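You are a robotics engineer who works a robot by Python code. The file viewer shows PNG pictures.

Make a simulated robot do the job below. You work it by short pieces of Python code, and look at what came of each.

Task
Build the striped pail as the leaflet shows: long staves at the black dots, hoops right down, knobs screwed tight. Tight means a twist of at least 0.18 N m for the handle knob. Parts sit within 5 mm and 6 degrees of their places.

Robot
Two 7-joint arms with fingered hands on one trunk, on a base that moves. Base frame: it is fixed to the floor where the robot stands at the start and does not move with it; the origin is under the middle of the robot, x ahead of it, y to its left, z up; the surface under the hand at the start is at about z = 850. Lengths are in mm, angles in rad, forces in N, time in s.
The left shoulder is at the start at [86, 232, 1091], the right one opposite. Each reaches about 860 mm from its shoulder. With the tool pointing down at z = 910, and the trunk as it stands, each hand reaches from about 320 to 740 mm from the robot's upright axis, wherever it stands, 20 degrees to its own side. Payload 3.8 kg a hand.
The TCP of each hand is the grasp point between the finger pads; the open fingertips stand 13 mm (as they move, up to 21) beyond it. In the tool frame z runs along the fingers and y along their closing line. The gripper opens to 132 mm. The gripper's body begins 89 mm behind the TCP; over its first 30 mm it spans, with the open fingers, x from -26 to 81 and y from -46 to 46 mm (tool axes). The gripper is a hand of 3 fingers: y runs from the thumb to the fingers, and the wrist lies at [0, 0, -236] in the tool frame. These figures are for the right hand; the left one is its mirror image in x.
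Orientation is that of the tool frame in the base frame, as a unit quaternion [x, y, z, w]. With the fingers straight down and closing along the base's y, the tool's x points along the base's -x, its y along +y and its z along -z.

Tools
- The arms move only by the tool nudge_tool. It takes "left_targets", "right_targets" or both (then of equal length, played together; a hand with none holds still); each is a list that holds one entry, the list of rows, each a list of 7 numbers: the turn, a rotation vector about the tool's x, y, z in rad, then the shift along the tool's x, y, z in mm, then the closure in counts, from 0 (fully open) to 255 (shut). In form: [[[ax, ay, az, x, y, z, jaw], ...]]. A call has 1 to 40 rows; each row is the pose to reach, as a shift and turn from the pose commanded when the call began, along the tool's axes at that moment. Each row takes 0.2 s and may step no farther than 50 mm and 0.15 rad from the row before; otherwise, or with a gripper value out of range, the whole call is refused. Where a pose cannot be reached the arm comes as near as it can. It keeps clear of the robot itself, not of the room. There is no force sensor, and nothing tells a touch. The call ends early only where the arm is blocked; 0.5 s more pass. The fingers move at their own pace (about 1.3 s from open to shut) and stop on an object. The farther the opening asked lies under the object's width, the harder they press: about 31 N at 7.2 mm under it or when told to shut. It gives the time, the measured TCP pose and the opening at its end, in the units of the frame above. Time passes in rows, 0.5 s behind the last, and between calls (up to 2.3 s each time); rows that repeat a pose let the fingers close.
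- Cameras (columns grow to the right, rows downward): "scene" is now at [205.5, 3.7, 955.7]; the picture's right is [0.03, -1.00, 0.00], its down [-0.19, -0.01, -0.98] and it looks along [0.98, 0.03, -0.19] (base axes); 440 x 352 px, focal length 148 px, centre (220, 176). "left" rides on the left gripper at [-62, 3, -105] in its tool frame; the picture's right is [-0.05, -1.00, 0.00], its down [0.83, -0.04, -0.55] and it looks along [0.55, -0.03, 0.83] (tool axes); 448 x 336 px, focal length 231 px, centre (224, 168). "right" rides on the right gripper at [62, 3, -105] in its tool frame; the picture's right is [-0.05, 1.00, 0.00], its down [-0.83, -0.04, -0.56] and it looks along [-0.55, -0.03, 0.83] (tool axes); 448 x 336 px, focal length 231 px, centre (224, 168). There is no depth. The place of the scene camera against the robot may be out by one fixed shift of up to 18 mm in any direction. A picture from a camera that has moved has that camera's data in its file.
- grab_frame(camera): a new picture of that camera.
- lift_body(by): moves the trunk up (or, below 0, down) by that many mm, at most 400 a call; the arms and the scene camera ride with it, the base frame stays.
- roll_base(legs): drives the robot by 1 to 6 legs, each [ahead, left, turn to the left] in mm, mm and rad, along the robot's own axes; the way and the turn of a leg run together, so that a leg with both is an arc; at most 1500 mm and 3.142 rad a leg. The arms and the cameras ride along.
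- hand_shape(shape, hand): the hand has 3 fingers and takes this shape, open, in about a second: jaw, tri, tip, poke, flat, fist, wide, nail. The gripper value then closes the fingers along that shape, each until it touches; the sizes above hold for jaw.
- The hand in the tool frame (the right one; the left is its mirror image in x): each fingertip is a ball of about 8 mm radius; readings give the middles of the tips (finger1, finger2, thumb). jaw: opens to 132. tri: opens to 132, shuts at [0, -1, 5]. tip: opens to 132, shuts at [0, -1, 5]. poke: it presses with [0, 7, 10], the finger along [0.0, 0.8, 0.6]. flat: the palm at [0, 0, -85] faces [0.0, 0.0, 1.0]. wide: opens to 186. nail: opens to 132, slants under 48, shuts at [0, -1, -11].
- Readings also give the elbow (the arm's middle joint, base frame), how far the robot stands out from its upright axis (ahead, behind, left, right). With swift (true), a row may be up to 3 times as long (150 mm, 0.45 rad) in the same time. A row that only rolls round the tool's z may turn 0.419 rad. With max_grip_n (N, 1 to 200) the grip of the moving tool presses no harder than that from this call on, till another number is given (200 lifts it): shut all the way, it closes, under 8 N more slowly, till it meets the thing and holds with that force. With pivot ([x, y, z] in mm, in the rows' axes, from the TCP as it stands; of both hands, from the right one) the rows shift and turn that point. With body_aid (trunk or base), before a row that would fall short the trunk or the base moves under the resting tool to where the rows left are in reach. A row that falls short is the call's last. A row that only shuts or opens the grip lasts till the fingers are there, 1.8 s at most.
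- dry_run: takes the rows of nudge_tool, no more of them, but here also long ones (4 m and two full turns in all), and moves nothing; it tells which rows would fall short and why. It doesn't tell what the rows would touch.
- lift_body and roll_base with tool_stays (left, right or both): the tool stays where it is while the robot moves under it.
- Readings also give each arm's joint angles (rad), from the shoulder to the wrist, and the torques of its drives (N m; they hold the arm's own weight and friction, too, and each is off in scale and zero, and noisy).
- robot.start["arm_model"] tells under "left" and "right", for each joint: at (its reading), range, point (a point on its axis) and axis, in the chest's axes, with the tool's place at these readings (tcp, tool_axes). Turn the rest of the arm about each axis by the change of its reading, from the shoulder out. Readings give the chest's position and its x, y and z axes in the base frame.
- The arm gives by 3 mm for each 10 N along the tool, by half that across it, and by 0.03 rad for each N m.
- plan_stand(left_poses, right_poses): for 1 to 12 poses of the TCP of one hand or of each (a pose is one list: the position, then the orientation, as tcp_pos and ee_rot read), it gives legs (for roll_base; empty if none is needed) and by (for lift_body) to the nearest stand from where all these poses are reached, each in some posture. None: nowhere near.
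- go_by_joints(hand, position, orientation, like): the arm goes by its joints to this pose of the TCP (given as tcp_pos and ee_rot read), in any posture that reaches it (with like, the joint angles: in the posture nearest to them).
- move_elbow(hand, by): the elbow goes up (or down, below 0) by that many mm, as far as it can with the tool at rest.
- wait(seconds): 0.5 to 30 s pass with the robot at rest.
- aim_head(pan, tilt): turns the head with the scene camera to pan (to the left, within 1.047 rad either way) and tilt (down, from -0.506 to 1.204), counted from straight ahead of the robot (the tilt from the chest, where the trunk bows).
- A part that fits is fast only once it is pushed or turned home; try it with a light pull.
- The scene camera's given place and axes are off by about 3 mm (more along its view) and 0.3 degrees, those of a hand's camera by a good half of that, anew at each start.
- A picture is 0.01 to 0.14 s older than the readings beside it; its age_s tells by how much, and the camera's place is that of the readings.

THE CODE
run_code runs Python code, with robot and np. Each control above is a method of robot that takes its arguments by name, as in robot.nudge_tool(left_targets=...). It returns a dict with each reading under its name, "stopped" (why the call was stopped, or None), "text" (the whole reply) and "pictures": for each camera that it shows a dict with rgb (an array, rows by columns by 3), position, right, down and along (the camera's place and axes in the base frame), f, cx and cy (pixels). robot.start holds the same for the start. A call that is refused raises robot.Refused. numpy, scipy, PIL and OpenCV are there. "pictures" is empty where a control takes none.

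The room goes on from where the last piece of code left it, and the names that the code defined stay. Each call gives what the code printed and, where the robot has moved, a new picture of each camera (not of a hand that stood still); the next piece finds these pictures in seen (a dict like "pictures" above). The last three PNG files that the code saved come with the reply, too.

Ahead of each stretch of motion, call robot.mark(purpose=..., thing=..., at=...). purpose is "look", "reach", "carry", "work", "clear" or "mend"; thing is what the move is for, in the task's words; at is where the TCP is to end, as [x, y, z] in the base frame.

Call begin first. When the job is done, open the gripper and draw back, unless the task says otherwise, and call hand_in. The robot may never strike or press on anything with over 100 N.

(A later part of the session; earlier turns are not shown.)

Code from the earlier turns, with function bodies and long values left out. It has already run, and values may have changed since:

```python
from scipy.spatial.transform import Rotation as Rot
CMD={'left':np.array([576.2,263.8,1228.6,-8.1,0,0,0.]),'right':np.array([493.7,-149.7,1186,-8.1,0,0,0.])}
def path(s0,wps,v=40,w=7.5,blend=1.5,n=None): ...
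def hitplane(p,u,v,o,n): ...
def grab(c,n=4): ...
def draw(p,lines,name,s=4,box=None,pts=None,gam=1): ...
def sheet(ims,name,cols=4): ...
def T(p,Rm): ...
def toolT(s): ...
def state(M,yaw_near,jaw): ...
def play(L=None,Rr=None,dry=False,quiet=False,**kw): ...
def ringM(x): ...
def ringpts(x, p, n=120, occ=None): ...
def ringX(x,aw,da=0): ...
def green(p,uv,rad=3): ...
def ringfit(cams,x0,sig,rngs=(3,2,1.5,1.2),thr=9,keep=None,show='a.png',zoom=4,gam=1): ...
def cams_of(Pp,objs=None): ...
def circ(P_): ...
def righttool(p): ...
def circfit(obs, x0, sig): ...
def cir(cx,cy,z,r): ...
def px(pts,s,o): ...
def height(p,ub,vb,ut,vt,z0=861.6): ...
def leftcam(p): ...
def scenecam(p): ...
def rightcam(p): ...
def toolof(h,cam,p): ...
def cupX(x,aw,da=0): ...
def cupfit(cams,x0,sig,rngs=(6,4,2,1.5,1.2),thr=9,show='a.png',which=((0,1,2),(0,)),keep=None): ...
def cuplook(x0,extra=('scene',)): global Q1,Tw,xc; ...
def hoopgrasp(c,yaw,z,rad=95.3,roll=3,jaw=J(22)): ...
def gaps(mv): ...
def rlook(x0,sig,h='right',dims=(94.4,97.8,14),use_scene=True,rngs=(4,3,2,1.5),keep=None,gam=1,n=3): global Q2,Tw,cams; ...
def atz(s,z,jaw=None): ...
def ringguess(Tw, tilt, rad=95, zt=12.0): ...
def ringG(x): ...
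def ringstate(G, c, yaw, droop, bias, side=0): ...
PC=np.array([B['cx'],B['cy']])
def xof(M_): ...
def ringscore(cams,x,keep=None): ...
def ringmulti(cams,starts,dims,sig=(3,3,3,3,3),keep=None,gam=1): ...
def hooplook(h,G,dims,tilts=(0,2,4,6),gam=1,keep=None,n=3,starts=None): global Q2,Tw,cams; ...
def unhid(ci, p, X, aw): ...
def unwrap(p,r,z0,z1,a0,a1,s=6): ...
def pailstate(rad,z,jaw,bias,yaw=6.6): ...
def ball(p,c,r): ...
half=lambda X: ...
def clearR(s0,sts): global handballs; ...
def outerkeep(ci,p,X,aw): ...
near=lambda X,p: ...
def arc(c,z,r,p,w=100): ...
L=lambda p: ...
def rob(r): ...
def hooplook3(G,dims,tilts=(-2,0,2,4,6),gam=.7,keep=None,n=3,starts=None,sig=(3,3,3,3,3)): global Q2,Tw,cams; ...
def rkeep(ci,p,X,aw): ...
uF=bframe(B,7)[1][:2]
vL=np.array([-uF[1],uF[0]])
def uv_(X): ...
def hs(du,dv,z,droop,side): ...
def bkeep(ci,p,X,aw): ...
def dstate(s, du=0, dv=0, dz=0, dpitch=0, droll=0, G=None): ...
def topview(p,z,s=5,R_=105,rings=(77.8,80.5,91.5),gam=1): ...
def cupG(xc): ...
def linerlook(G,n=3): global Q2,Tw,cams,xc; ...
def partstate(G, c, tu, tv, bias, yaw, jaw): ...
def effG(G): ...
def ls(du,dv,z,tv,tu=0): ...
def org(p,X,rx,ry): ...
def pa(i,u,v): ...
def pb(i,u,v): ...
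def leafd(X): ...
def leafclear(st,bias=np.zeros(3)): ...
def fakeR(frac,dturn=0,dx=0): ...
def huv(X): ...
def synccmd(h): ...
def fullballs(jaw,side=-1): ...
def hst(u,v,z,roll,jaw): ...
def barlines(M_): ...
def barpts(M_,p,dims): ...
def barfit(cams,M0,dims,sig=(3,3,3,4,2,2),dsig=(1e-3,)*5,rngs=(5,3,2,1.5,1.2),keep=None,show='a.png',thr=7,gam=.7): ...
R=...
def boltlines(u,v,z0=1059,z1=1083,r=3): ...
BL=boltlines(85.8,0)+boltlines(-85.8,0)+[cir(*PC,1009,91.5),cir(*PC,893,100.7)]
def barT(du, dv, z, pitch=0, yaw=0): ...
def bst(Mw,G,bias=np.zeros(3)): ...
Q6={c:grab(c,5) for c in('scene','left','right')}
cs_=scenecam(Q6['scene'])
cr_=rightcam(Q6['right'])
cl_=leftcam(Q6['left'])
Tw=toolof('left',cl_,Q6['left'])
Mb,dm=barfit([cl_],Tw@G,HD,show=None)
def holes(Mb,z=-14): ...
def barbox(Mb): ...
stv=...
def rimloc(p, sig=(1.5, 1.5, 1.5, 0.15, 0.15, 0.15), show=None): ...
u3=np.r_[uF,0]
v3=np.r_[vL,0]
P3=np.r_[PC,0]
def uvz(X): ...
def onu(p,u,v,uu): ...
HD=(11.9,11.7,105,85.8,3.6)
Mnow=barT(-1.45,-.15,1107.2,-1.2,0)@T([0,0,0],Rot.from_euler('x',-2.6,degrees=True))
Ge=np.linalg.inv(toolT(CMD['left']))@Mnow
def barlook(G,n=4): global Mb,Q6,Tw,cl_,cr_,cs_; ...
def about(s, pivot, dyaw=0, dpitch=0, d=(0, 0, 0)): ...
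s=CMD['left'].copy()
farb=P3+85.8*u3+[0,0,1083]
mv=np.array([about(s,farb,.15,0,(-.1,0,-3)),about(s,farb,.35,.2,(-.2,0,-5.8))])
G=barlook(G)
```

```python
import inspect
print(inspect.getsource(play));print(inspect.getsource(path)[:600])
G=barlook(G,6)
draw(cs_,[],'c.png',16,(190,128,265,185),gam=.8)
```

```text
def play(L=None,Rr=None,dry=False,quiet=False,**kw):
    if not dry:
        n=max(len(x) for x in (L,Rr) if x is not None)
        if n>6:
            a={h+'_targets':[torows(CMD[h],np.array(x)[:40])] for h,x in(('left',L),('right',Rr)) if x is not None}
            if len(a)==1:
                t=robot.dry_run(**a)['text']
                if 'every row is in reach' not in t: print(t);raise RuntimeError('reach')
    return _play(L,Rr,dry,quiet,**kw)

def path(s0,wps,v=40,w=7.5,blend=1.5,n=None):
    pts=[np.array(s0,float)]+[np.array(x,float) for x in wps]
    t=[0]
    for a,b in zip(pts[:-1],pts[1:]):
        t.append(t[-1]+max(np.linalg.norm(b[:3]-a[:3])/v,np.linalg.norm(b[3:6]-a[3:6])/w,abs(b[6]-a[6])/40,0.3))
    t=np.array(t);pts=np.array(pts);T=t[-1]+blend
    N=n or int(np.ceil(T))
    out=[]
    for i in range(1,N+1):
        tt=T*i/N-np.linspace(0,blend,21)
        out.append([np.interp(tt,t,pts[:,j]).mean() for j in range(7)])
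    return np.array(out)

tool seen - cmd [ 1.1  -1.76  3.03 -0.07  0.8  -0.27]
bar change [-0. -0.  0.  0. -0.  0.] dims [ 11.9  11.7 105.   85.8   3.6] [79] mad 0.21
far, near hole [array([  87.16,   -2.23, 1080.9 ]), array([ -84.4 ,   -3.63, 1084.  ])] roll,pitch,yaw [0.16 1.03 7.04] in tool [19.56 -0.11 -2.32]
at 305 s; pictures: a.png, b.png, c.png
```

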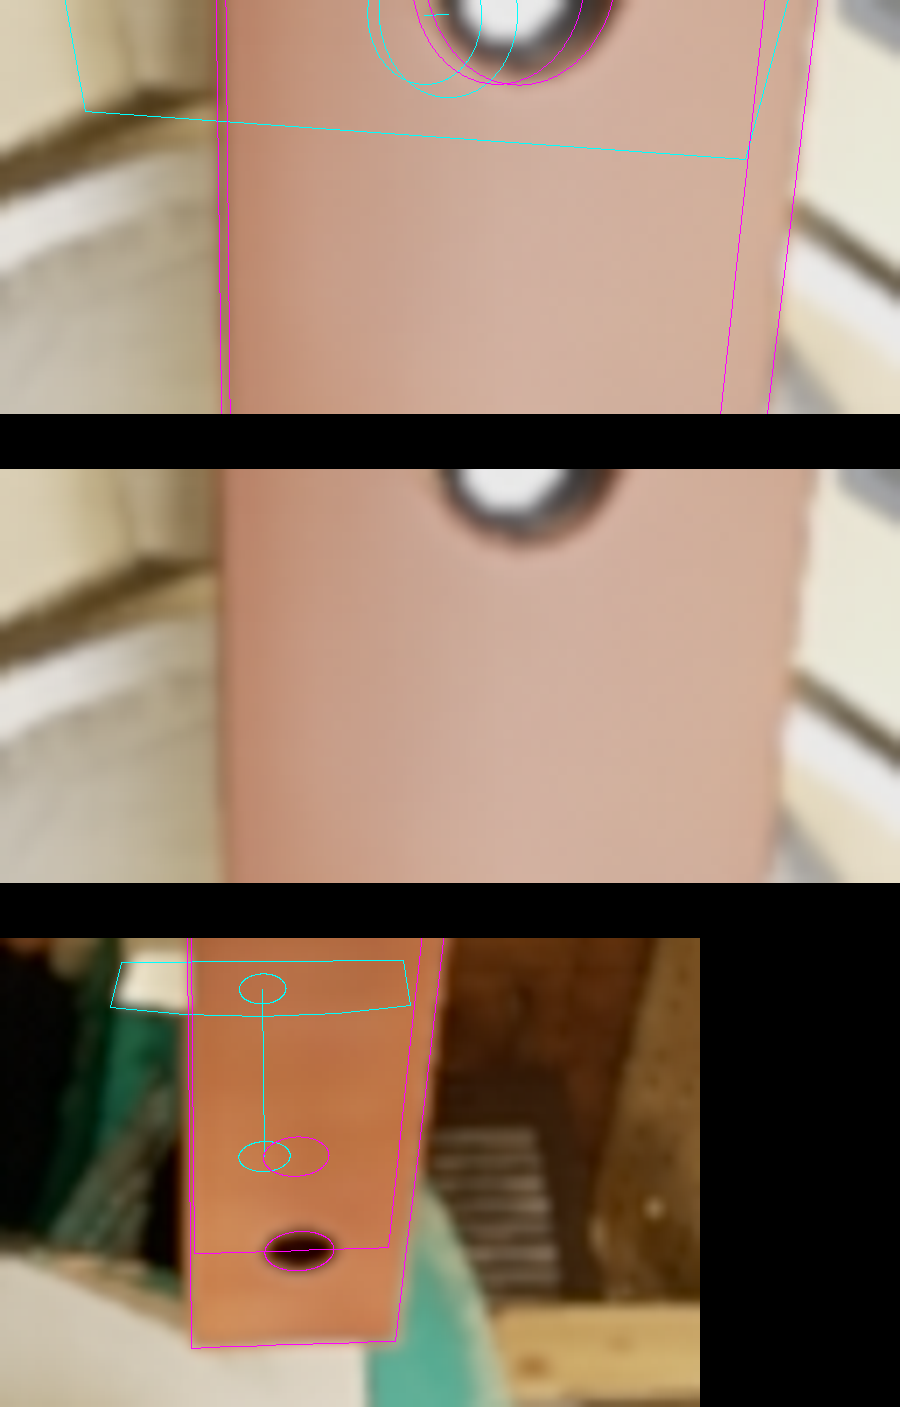

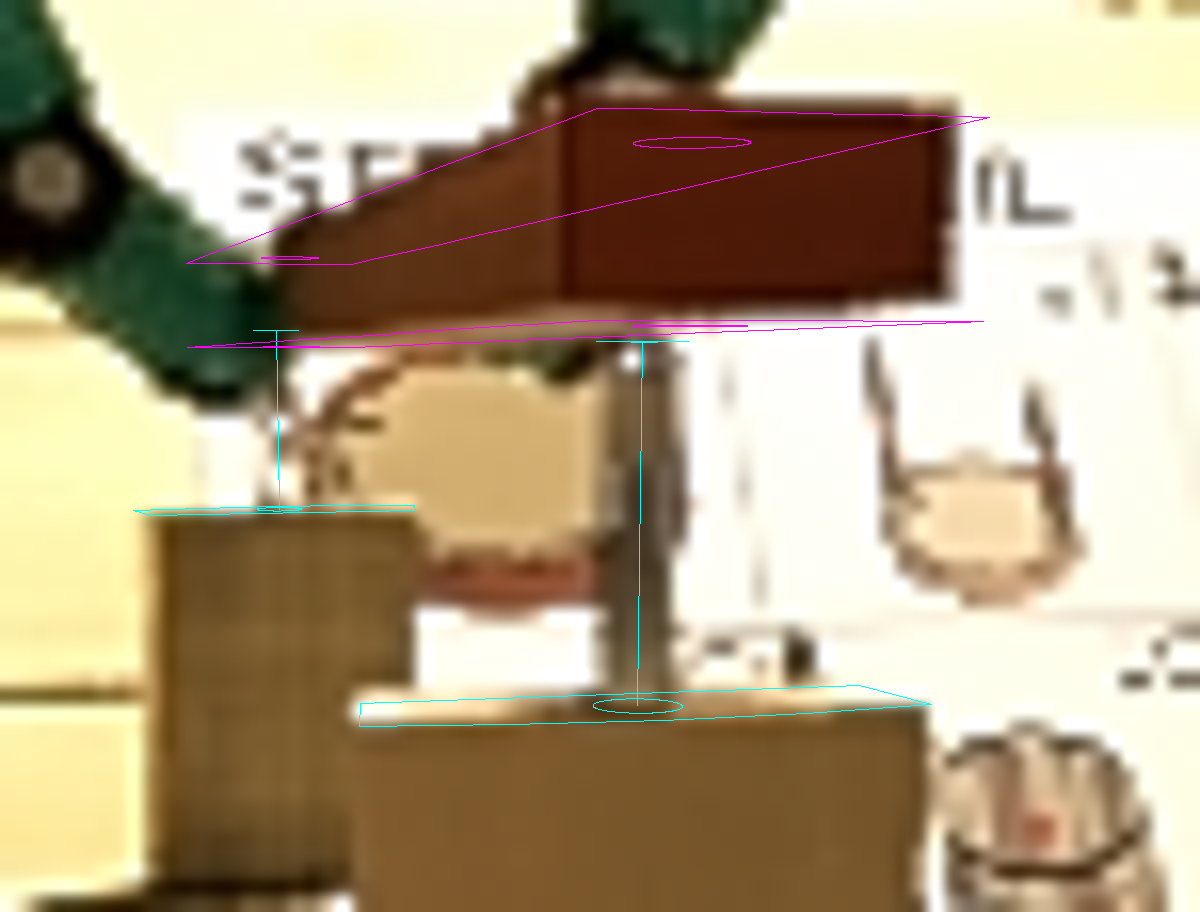

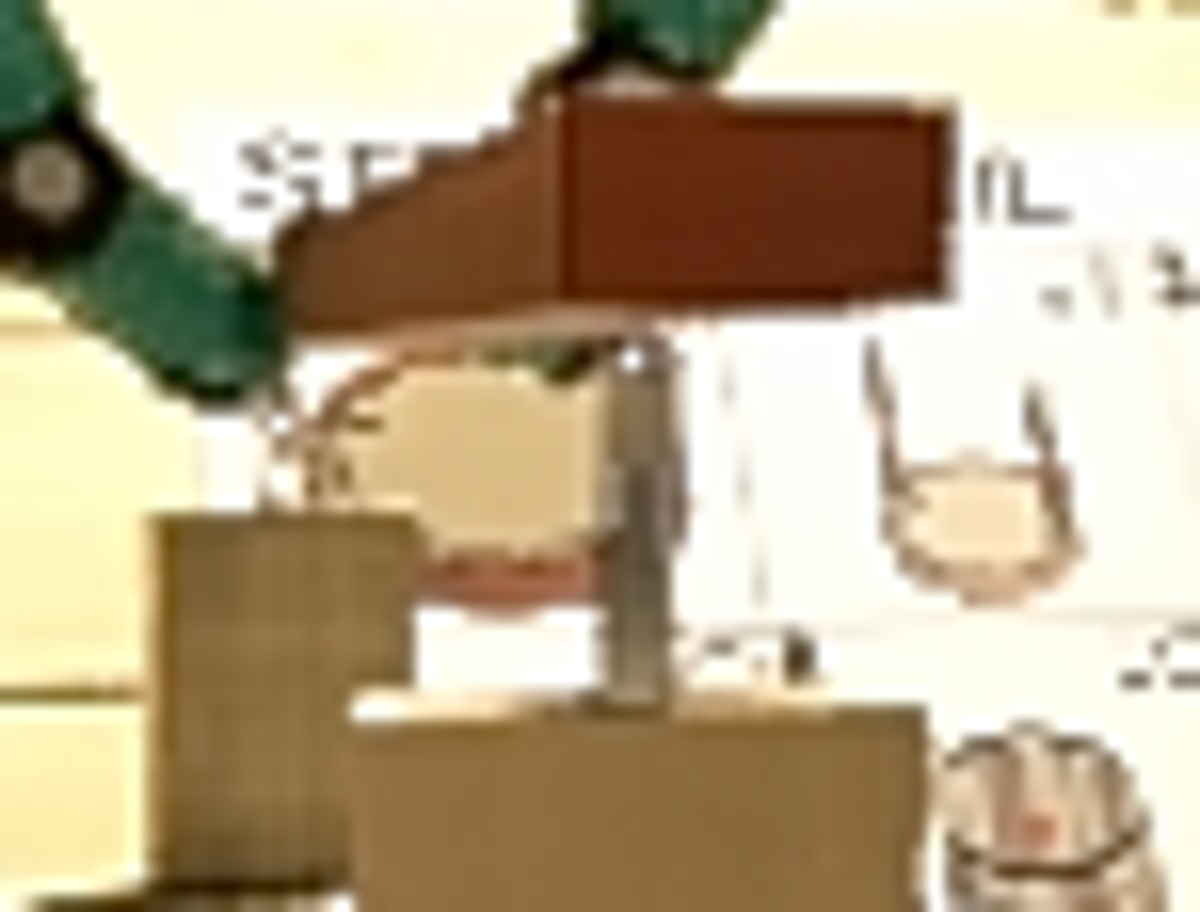

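```python
s1=about(CMD['left'],farb,dyaw=-0.45)
print(s1-CMD['left'])
robot.mark(purpose='carry',thing='handle',at=list(map(float,s1[:3])))
play([s1])
G=barlook(G,6)
draw(cs_,[],'c.png',16,(190,128,265,185),gam=.8)
```

```text
[-0.06  0.51  0.   -0.45  0.    0.    0.  ]
left cmd [ 556.21  -62.77 1088.22    6.64   -2.46   -3.16  255.  ] err [-2.31 -0.53  1.28] rot(deg) [-0.25 -0.11  0.07] open 23.9 elbow [448.5, 220.9, 1255.3]
    q [1.765, 0.644, -1.107, 1.386, -1.405, 1.744, -0.162] tau [23.65, 3.72, 7.14, -2.66, 0.14, 0.02, 0.01]
right cmd [ 552. -218. 1075.   97.    0.    0.    0.] err [0.1 0.9 0.3] rot(deg) [0.16 0.01 0.22] open 131.0 elbow [352.8, -406.4, 1191.9]
    q [1.513, 0.716, -0.787, 1.459, 1.468, -1.991, -2.395] tau [13.21, 4.05, 7.09, 1.51, 0.22, 0.0, -0.06]
t 305.0 stopped None
tool seen - cmd [-0.4  -1.41  3.09 -0.1   0.28 -0.19]
bar change [ 0.01  0.01  0.08  0.   -0.02 -0.01] dims [ 11.9  11.7 105.   85.8   3.6] [80] mad 0.2
far, near hole [array([  85.63,   -1.75, 1080.5 ]), array([ -85.9 ,   -1.67, 1085.  ])] roll,pitch,yaw [0.24 1.53 6.54] in tool [19.54 -0.11 -2.4 ]
at 305 s; pictures: scene, a.png, b.png, c.png
```

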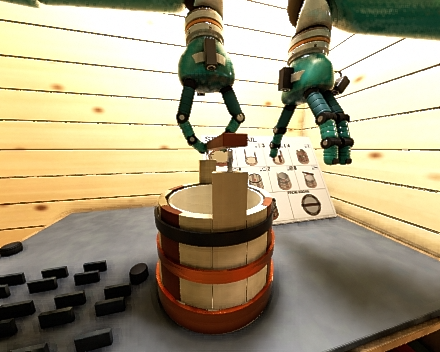

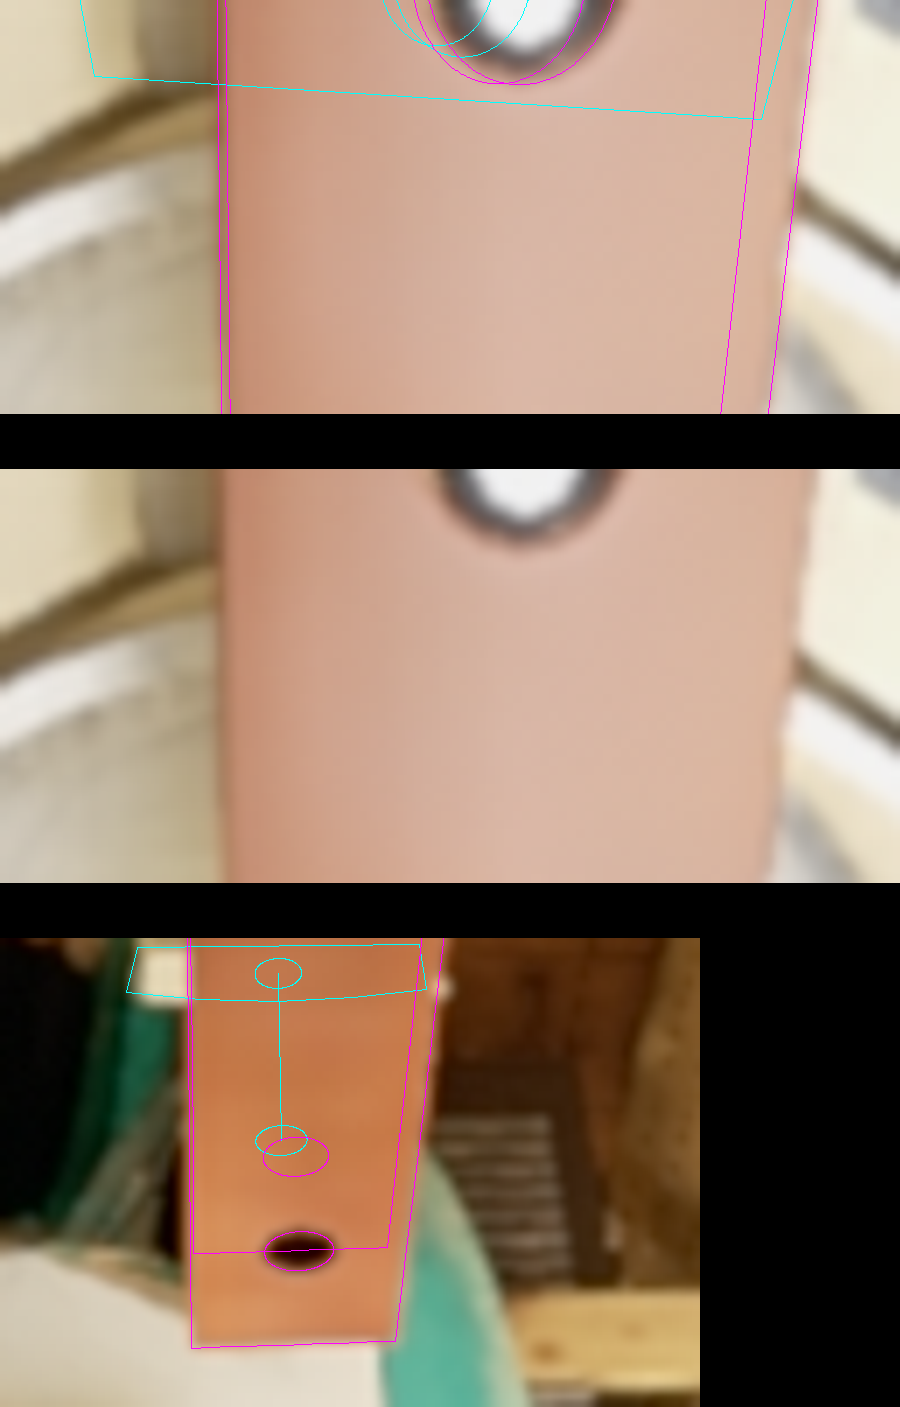

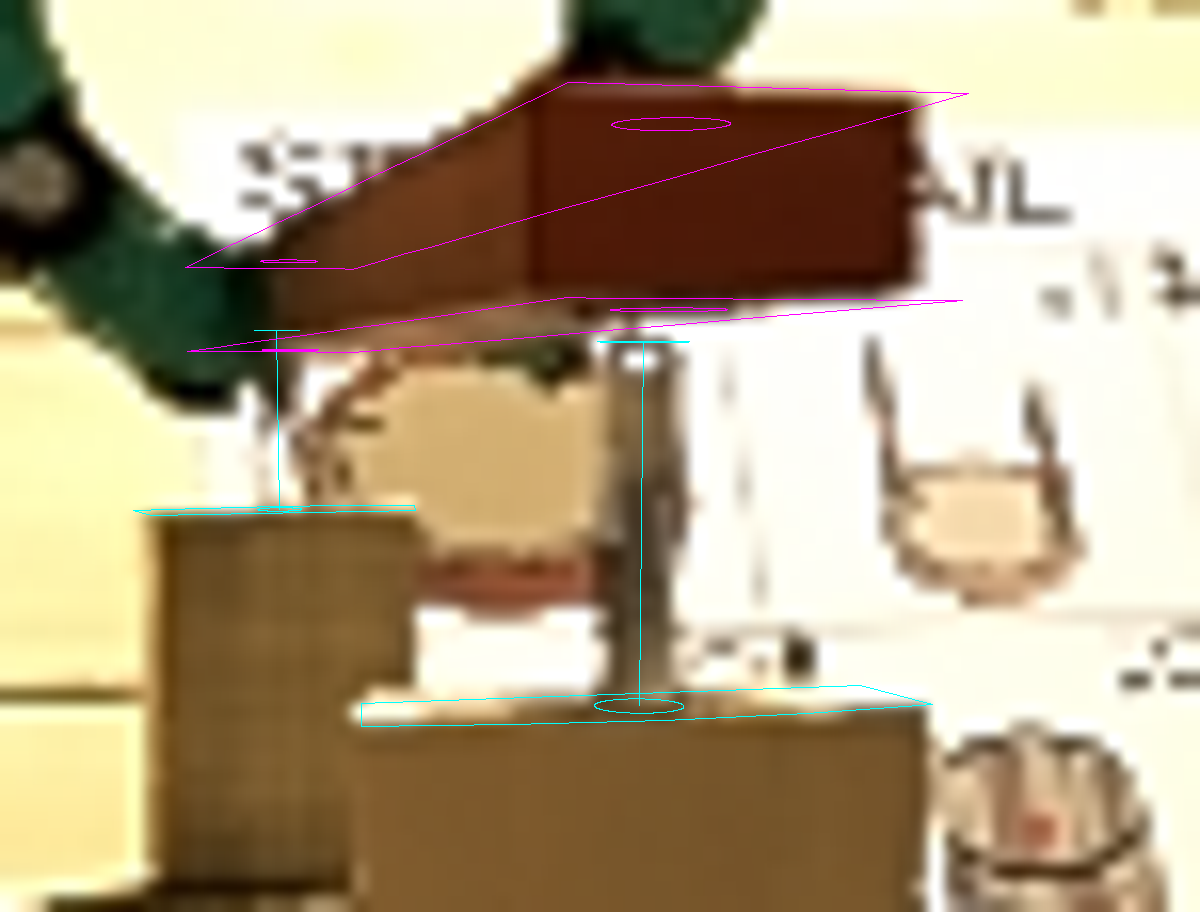

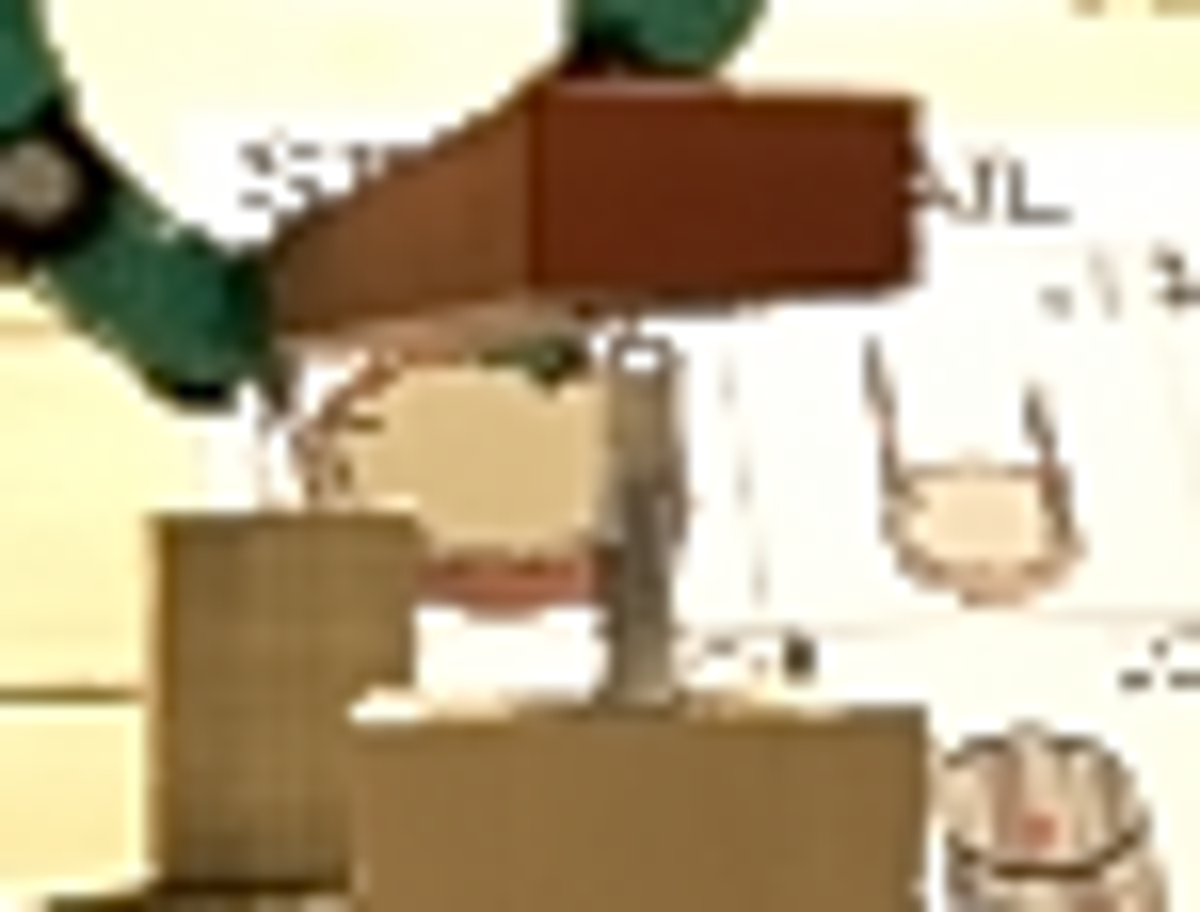

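```python
s1=about(CMD['left'],farb,dyaw=0.08,dpitch=-0.6,d=(0,0,-1.5))
s2=about(CMD['left'],farb,dyaw=0.08,dpitch=-1.1,d=(0,0,-5))
print(s2-CMD['left'])
play([s1,(s1+s2)/2,s2])
G=barlook(G,6)
draw(cs_,[],'c.png',16,(190,128,265,185),gam=.8)
```

```text
[-0.08 -0.1  -6.26  0.08  1.1  -0.    0.  ]
left cmd [ 556.13  -62.87 1081.96    6.72   -1.36   -3.16  255.  ] err [-1.63  0.97  1.24] rot(deg) [-0.51 -0.52 -0.08] open 23.9 elbow [452.7, 223.5, 1253.0]
    q [1.754, 0.654, -1.112, 1.422, -1.426, 1.721, -0.148] tau [23.36, 4.16, 7.3, -2.16, 0.03, -0.09, -0.03]
right cmd [ 552. -218. 1075.   97.    0.    0.    0.] err [0.1 0.8 0.4] rot(deg) [0.16 0.01 0.22] open 131.0 elbow [352.8, -406.4, 1191.9]
    q [1.513, 0.716, -0.787, 1.459, 1.468, -1.991, -2.395] tau [13.2, 4.24, 6.83, 1.67, 0.24, -0.01, -0.06]
t 306.0 stopped None
tool seen - cmd [ 1.78  0.01  3.62 -0.17  0.52 -0.44]
bar change [ 0.02 -0.02 -0.12  0.    0.04  0.04] dims [ 11.9  11.7 105.   85.8   3.6] [79] mad 0.17
far, near hole [array([  88.11,   -0.66, 1076.1 ]), array([ -83.48,   -0.74, 1076.8 ])] roll,pitch,yaw [-0.01  0.23  6.6 ] in tool [19.53 -0.11 -2.28]
at 306 s; pictures: scene, left, a.png, b.png, c.png
```

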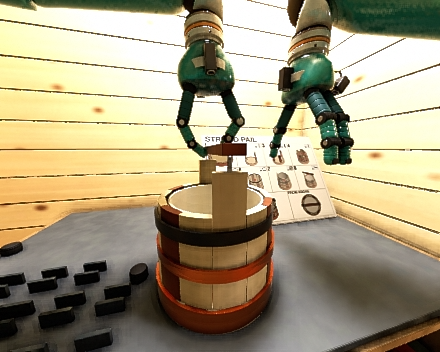

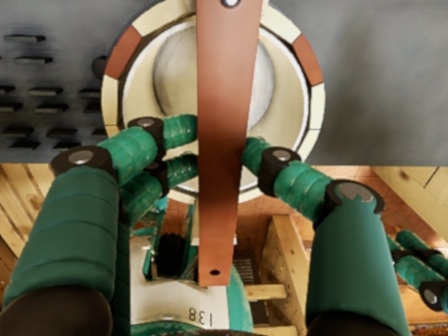

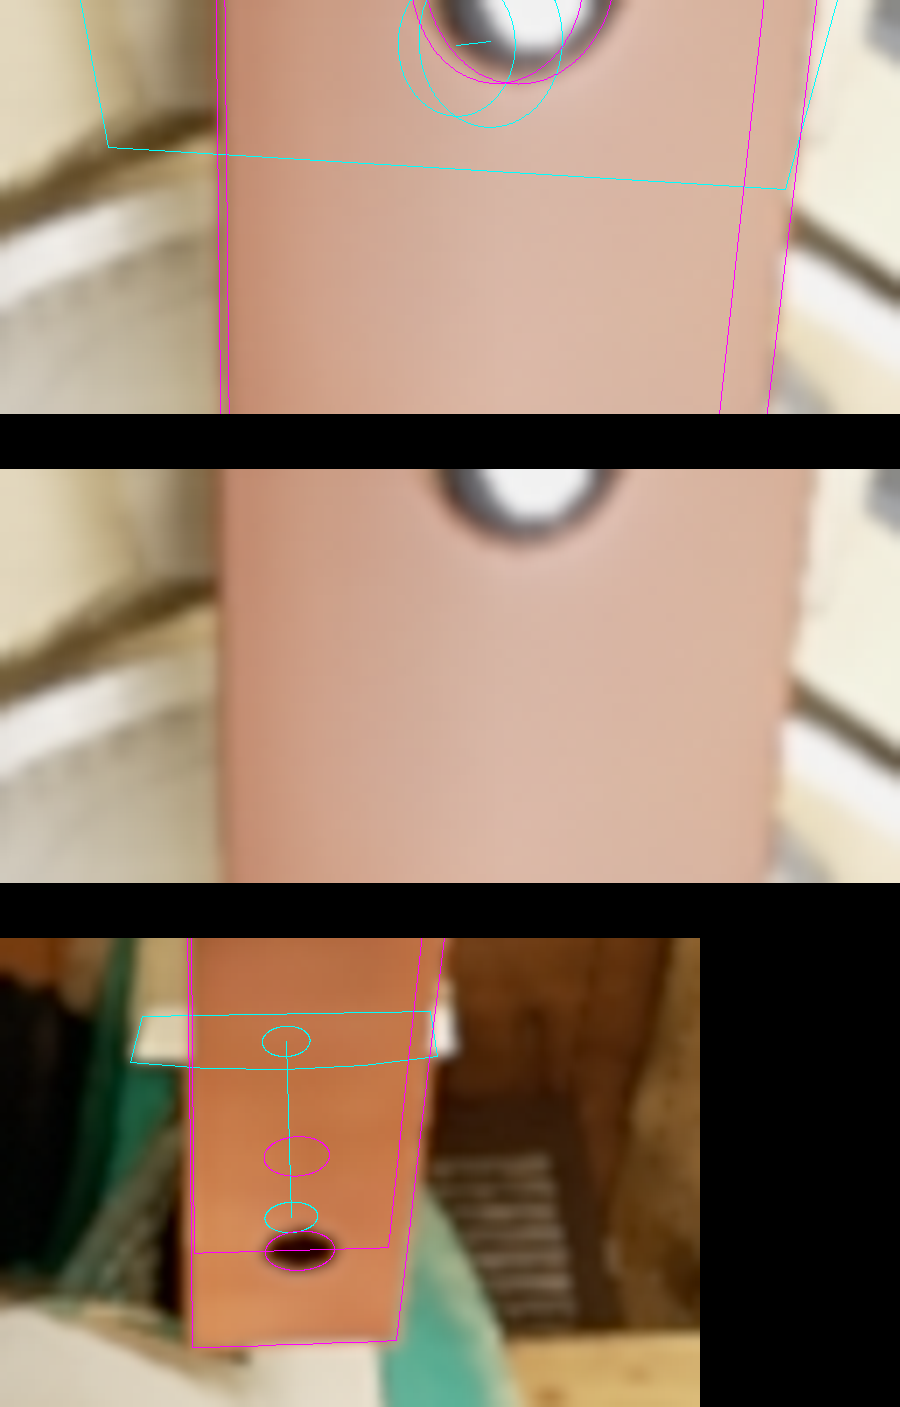

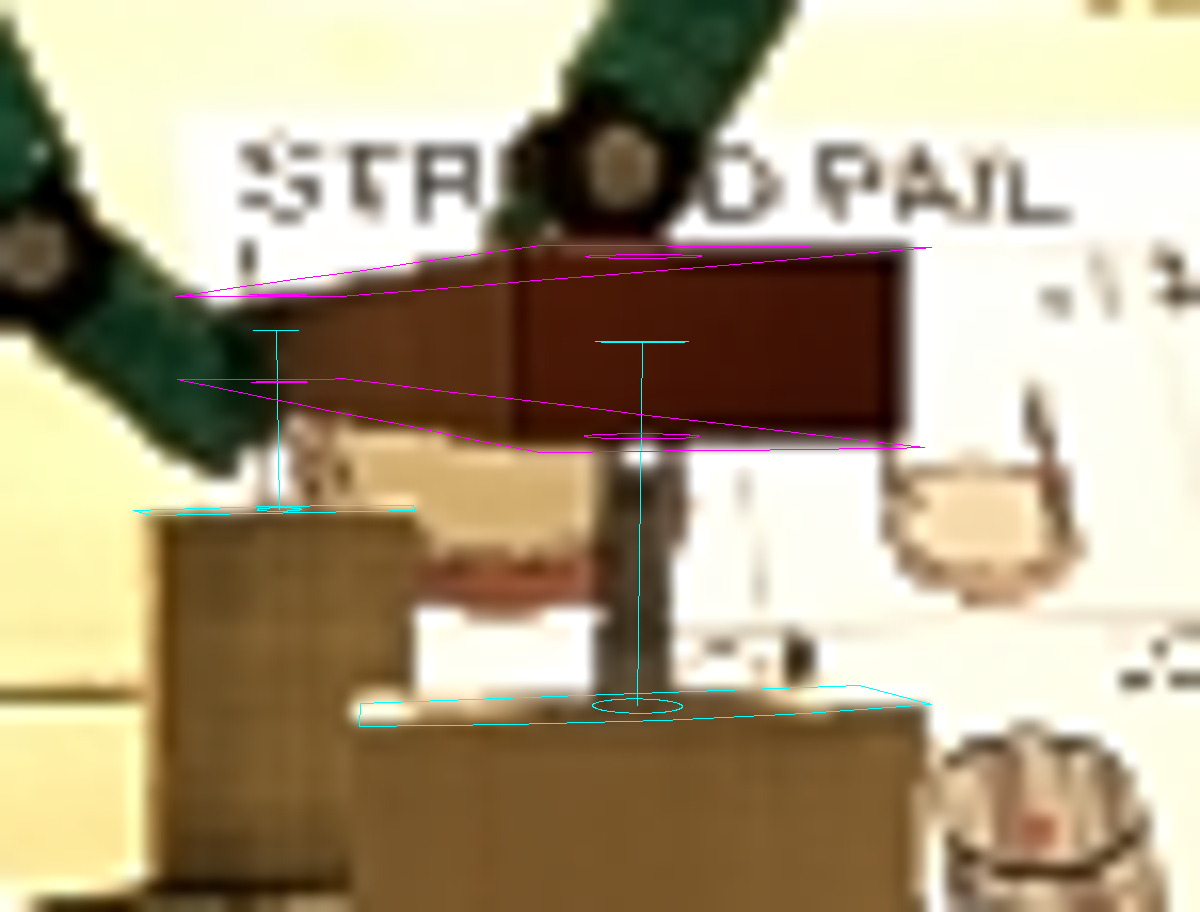

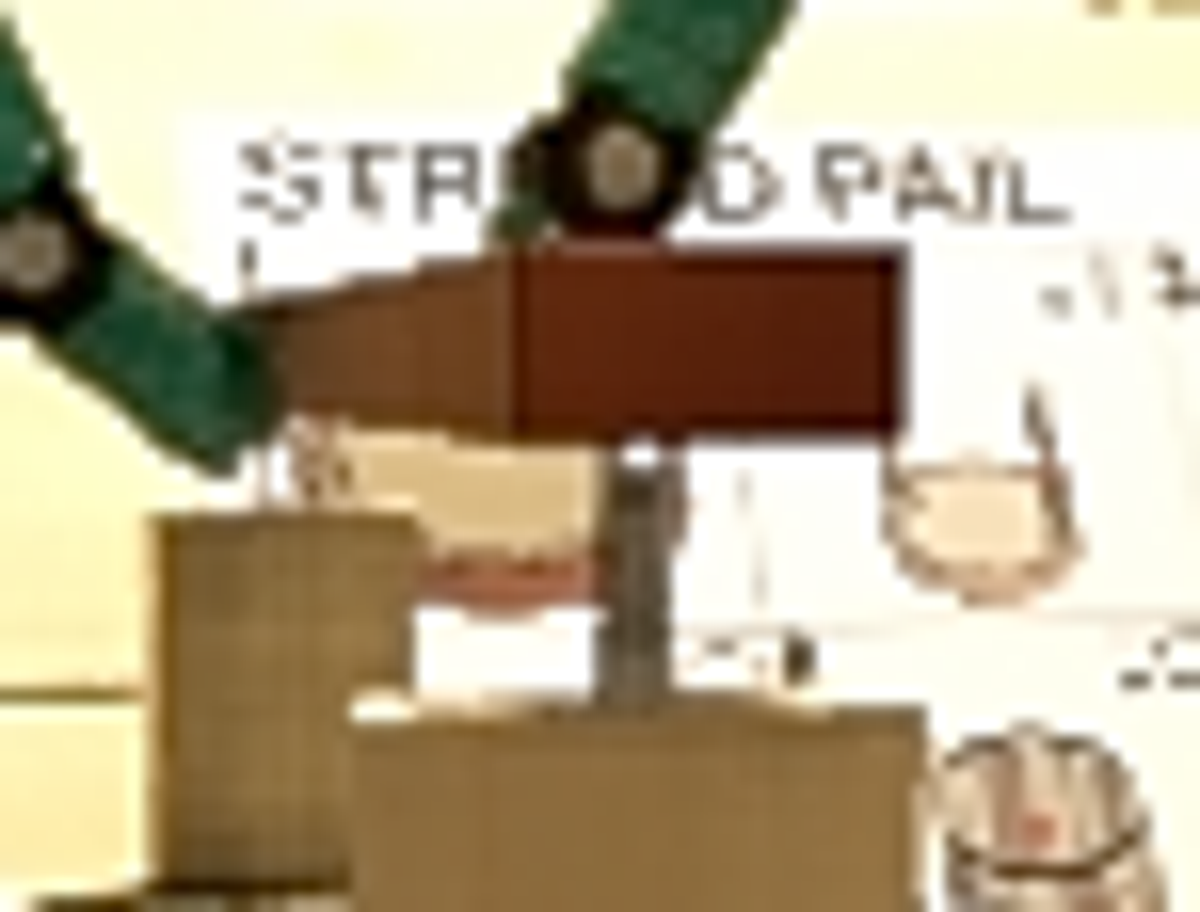

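```python
s2=about(CMD['left'],farb,dyaw=0.0,dpitch=-0.2,d=(-0.3,-0.8,-17.6))
print(s2-CMD['left'])
robot.mark(purpose='carry',thing='handle',at=list(map(float,s2[:3])))
play(path(CMD['left'],[s2],v=4.5,blend=1))
G=barlook(G,6)
draw(cs_,[],'c.png',16,(190,128,265,185),gam=.8)
```

```text
[ -0.2   -0.83 -17.83  -0.     0.2   -0.     0.  ]
left cmd [ 555.93  -63.7  1064.13    6.72   -1.16   -3.16  255.  ] err [-1.63  0.4   2.67] rot(deg) [-0.65 -0.33 -0.2 ] open 24.3 elbow [449.8, 226.2, 1241.1]
    q [1.728, 0.651, -1.122, 1.44, -1.445, 1.695, -0.141] tau [20.83, 3.49, 5.71, -1.9, 0.16, -0.12, 0.04]
right cmd [ 552. -218. 1075.   97.    0.    0.    0.] err [-0.2  0.9  0.3] rot(deg) [0.16 0.01 0.22] open 131.0 elbow [352.8, -406.4, 1191.9]
    q [1.511, 0.716, -0.789, 1.457, 1.468, -1.991, -2.396] tau [12.1, 3.54, 6.4, 1.43, 0.11, 0.04, -0.1]
t 307.4 stopped None
tool seen - cmd [ 1.55  0.32  4.09 -0.27  0.47 -0.47]
bar change [-0.3  -0.09 -0.16 -0.01 -0.99  0.  ] dims [ 11.9  11.7 105.   85.8   3.6] [82] mad 0.27
far, near hole [array([  87.54,   -1.33, 1060.2 ]), array([ -84.02,   -1.13, 1057.5 ])] roll,pitch,yaw [-0.04 -0.91  6.5 ] in tool [19.82 -0.2  -2.11]
at 307 s; pictures: scene, left, a.png, b.png, c.png
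```

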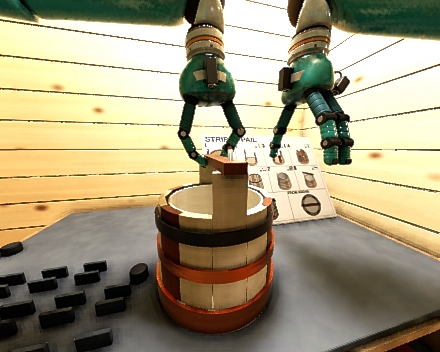

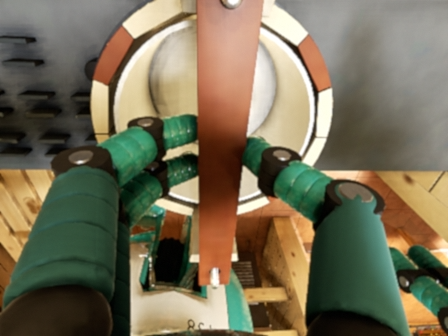

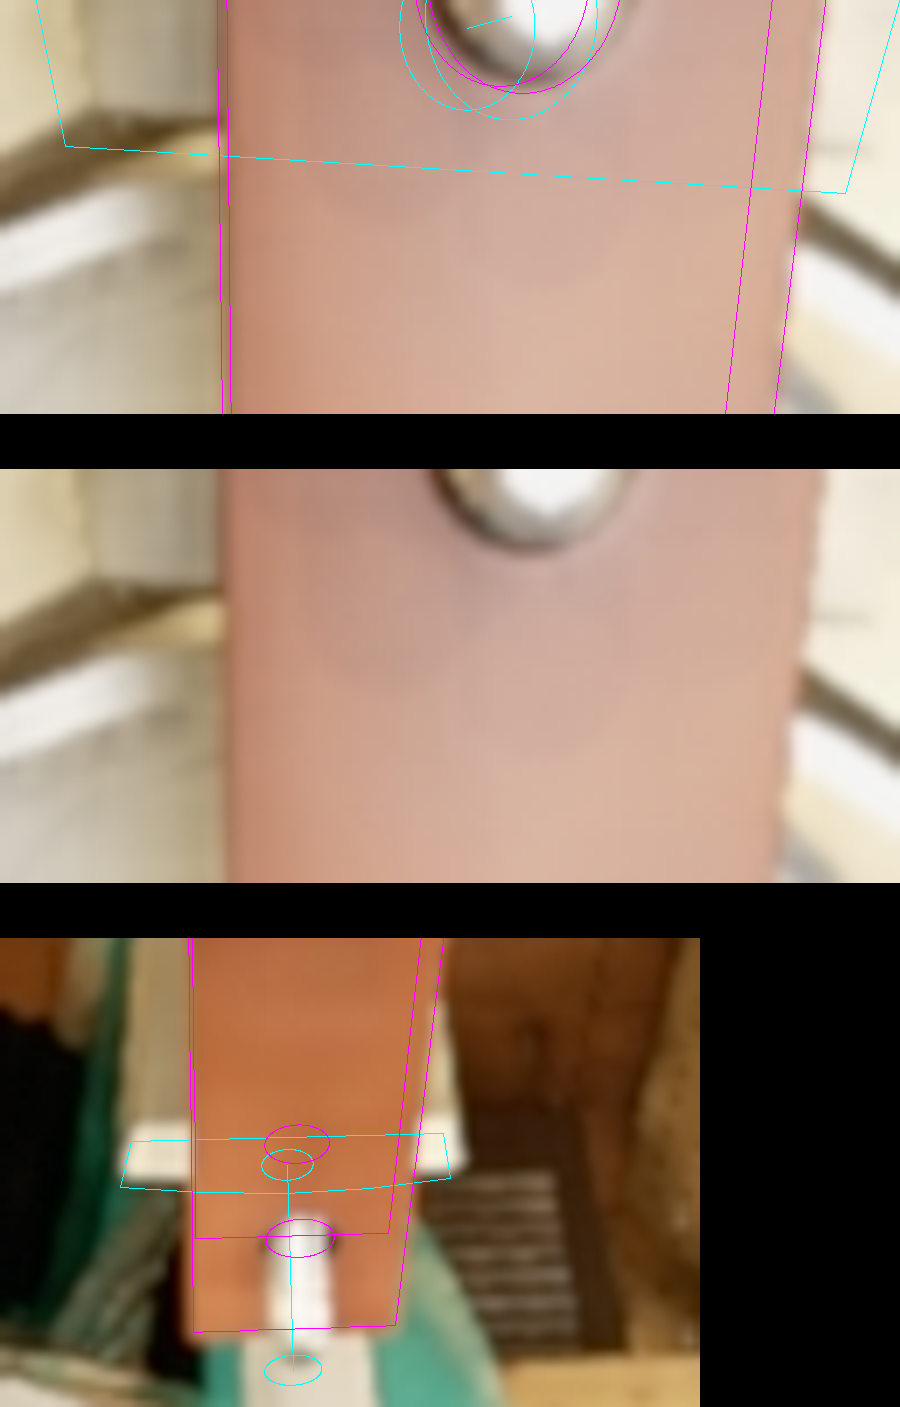

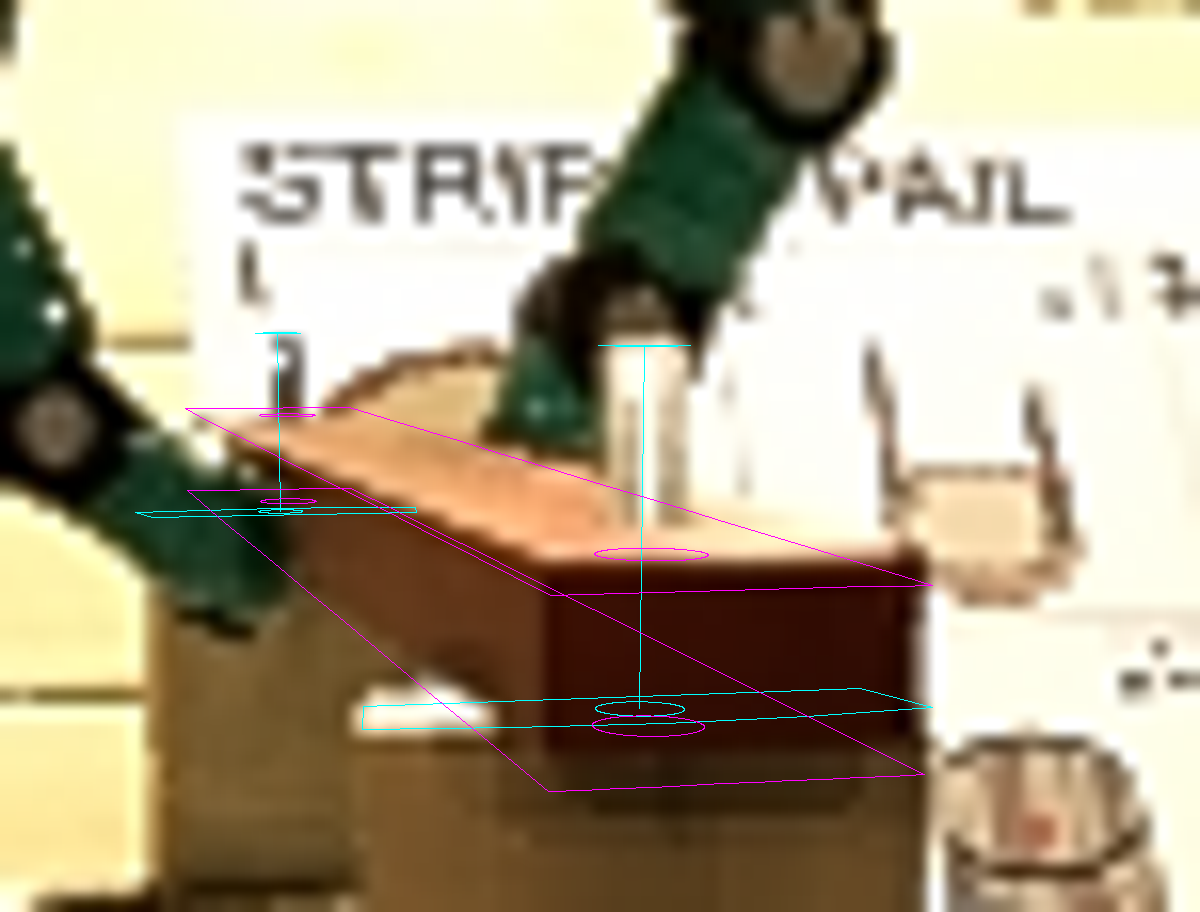

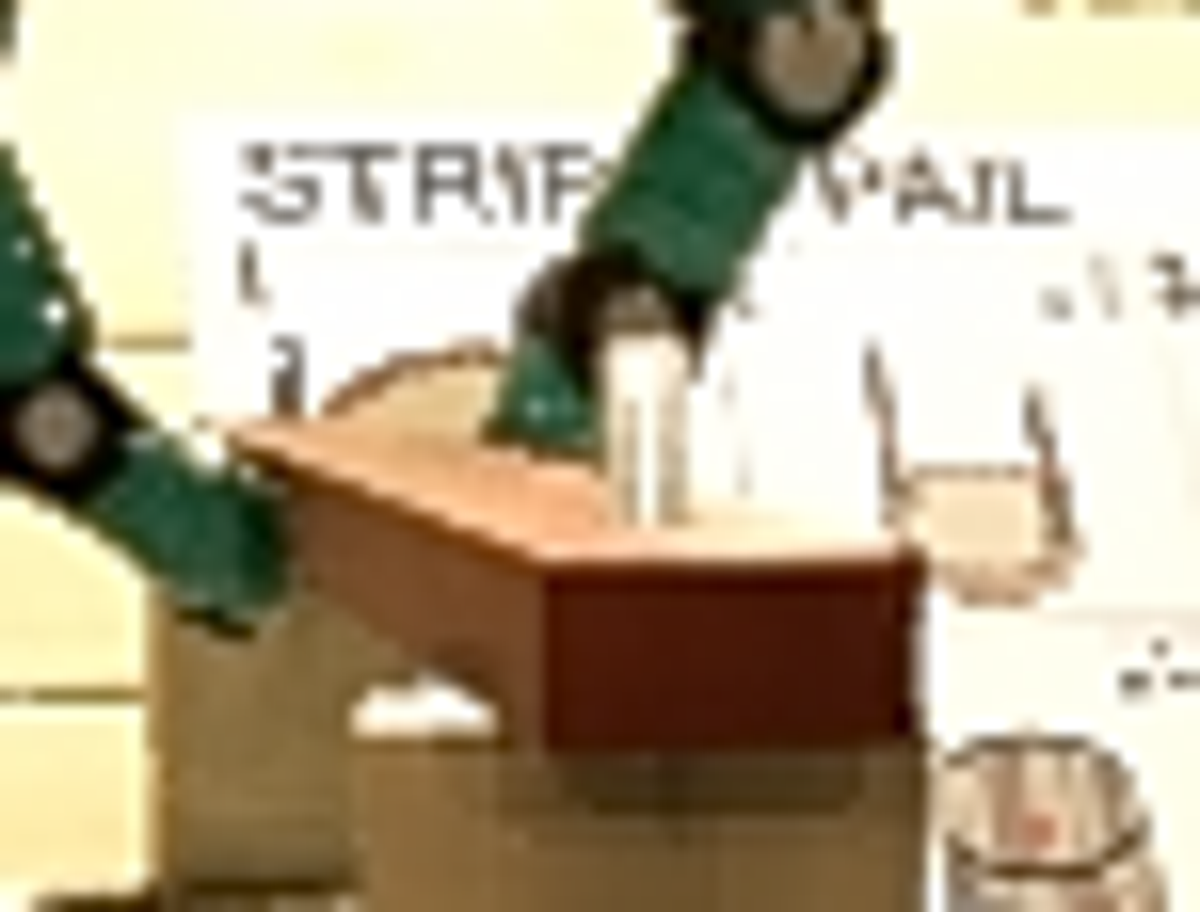

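```python
ps=grab('scene',10);cs_=scenecam(ps)
k1=np.array([538.5,69.5]);k2=np.array([632,368.])
def kl(k,r=14.5,z0=861.6,z1=879):
    a=np.linspace(0,2*np.pi,40)
    return [np.c_[k[0]+r*np.cos(a),k[1]+r*np.sin(a),np.full(40,z)] for z in(z0,z1)]
sheet([draw(cs_,[],None,14,(118,252,160,294),gam=.45),draw(cs_,kl(k1),None,14,(118,252,160,294),gam=.45),draw(cs_,[],None,14,(0,228,42,270),gam=.45),draw(cs_,kl(k2),None,14,(0,228,42,270),gam=.45)],'a.png',2)
pr=grab('right',8);draw(pr,[],'b.png',3,gam=.8)
```

```text
at 307 s; pictures: a.png, b.png
```

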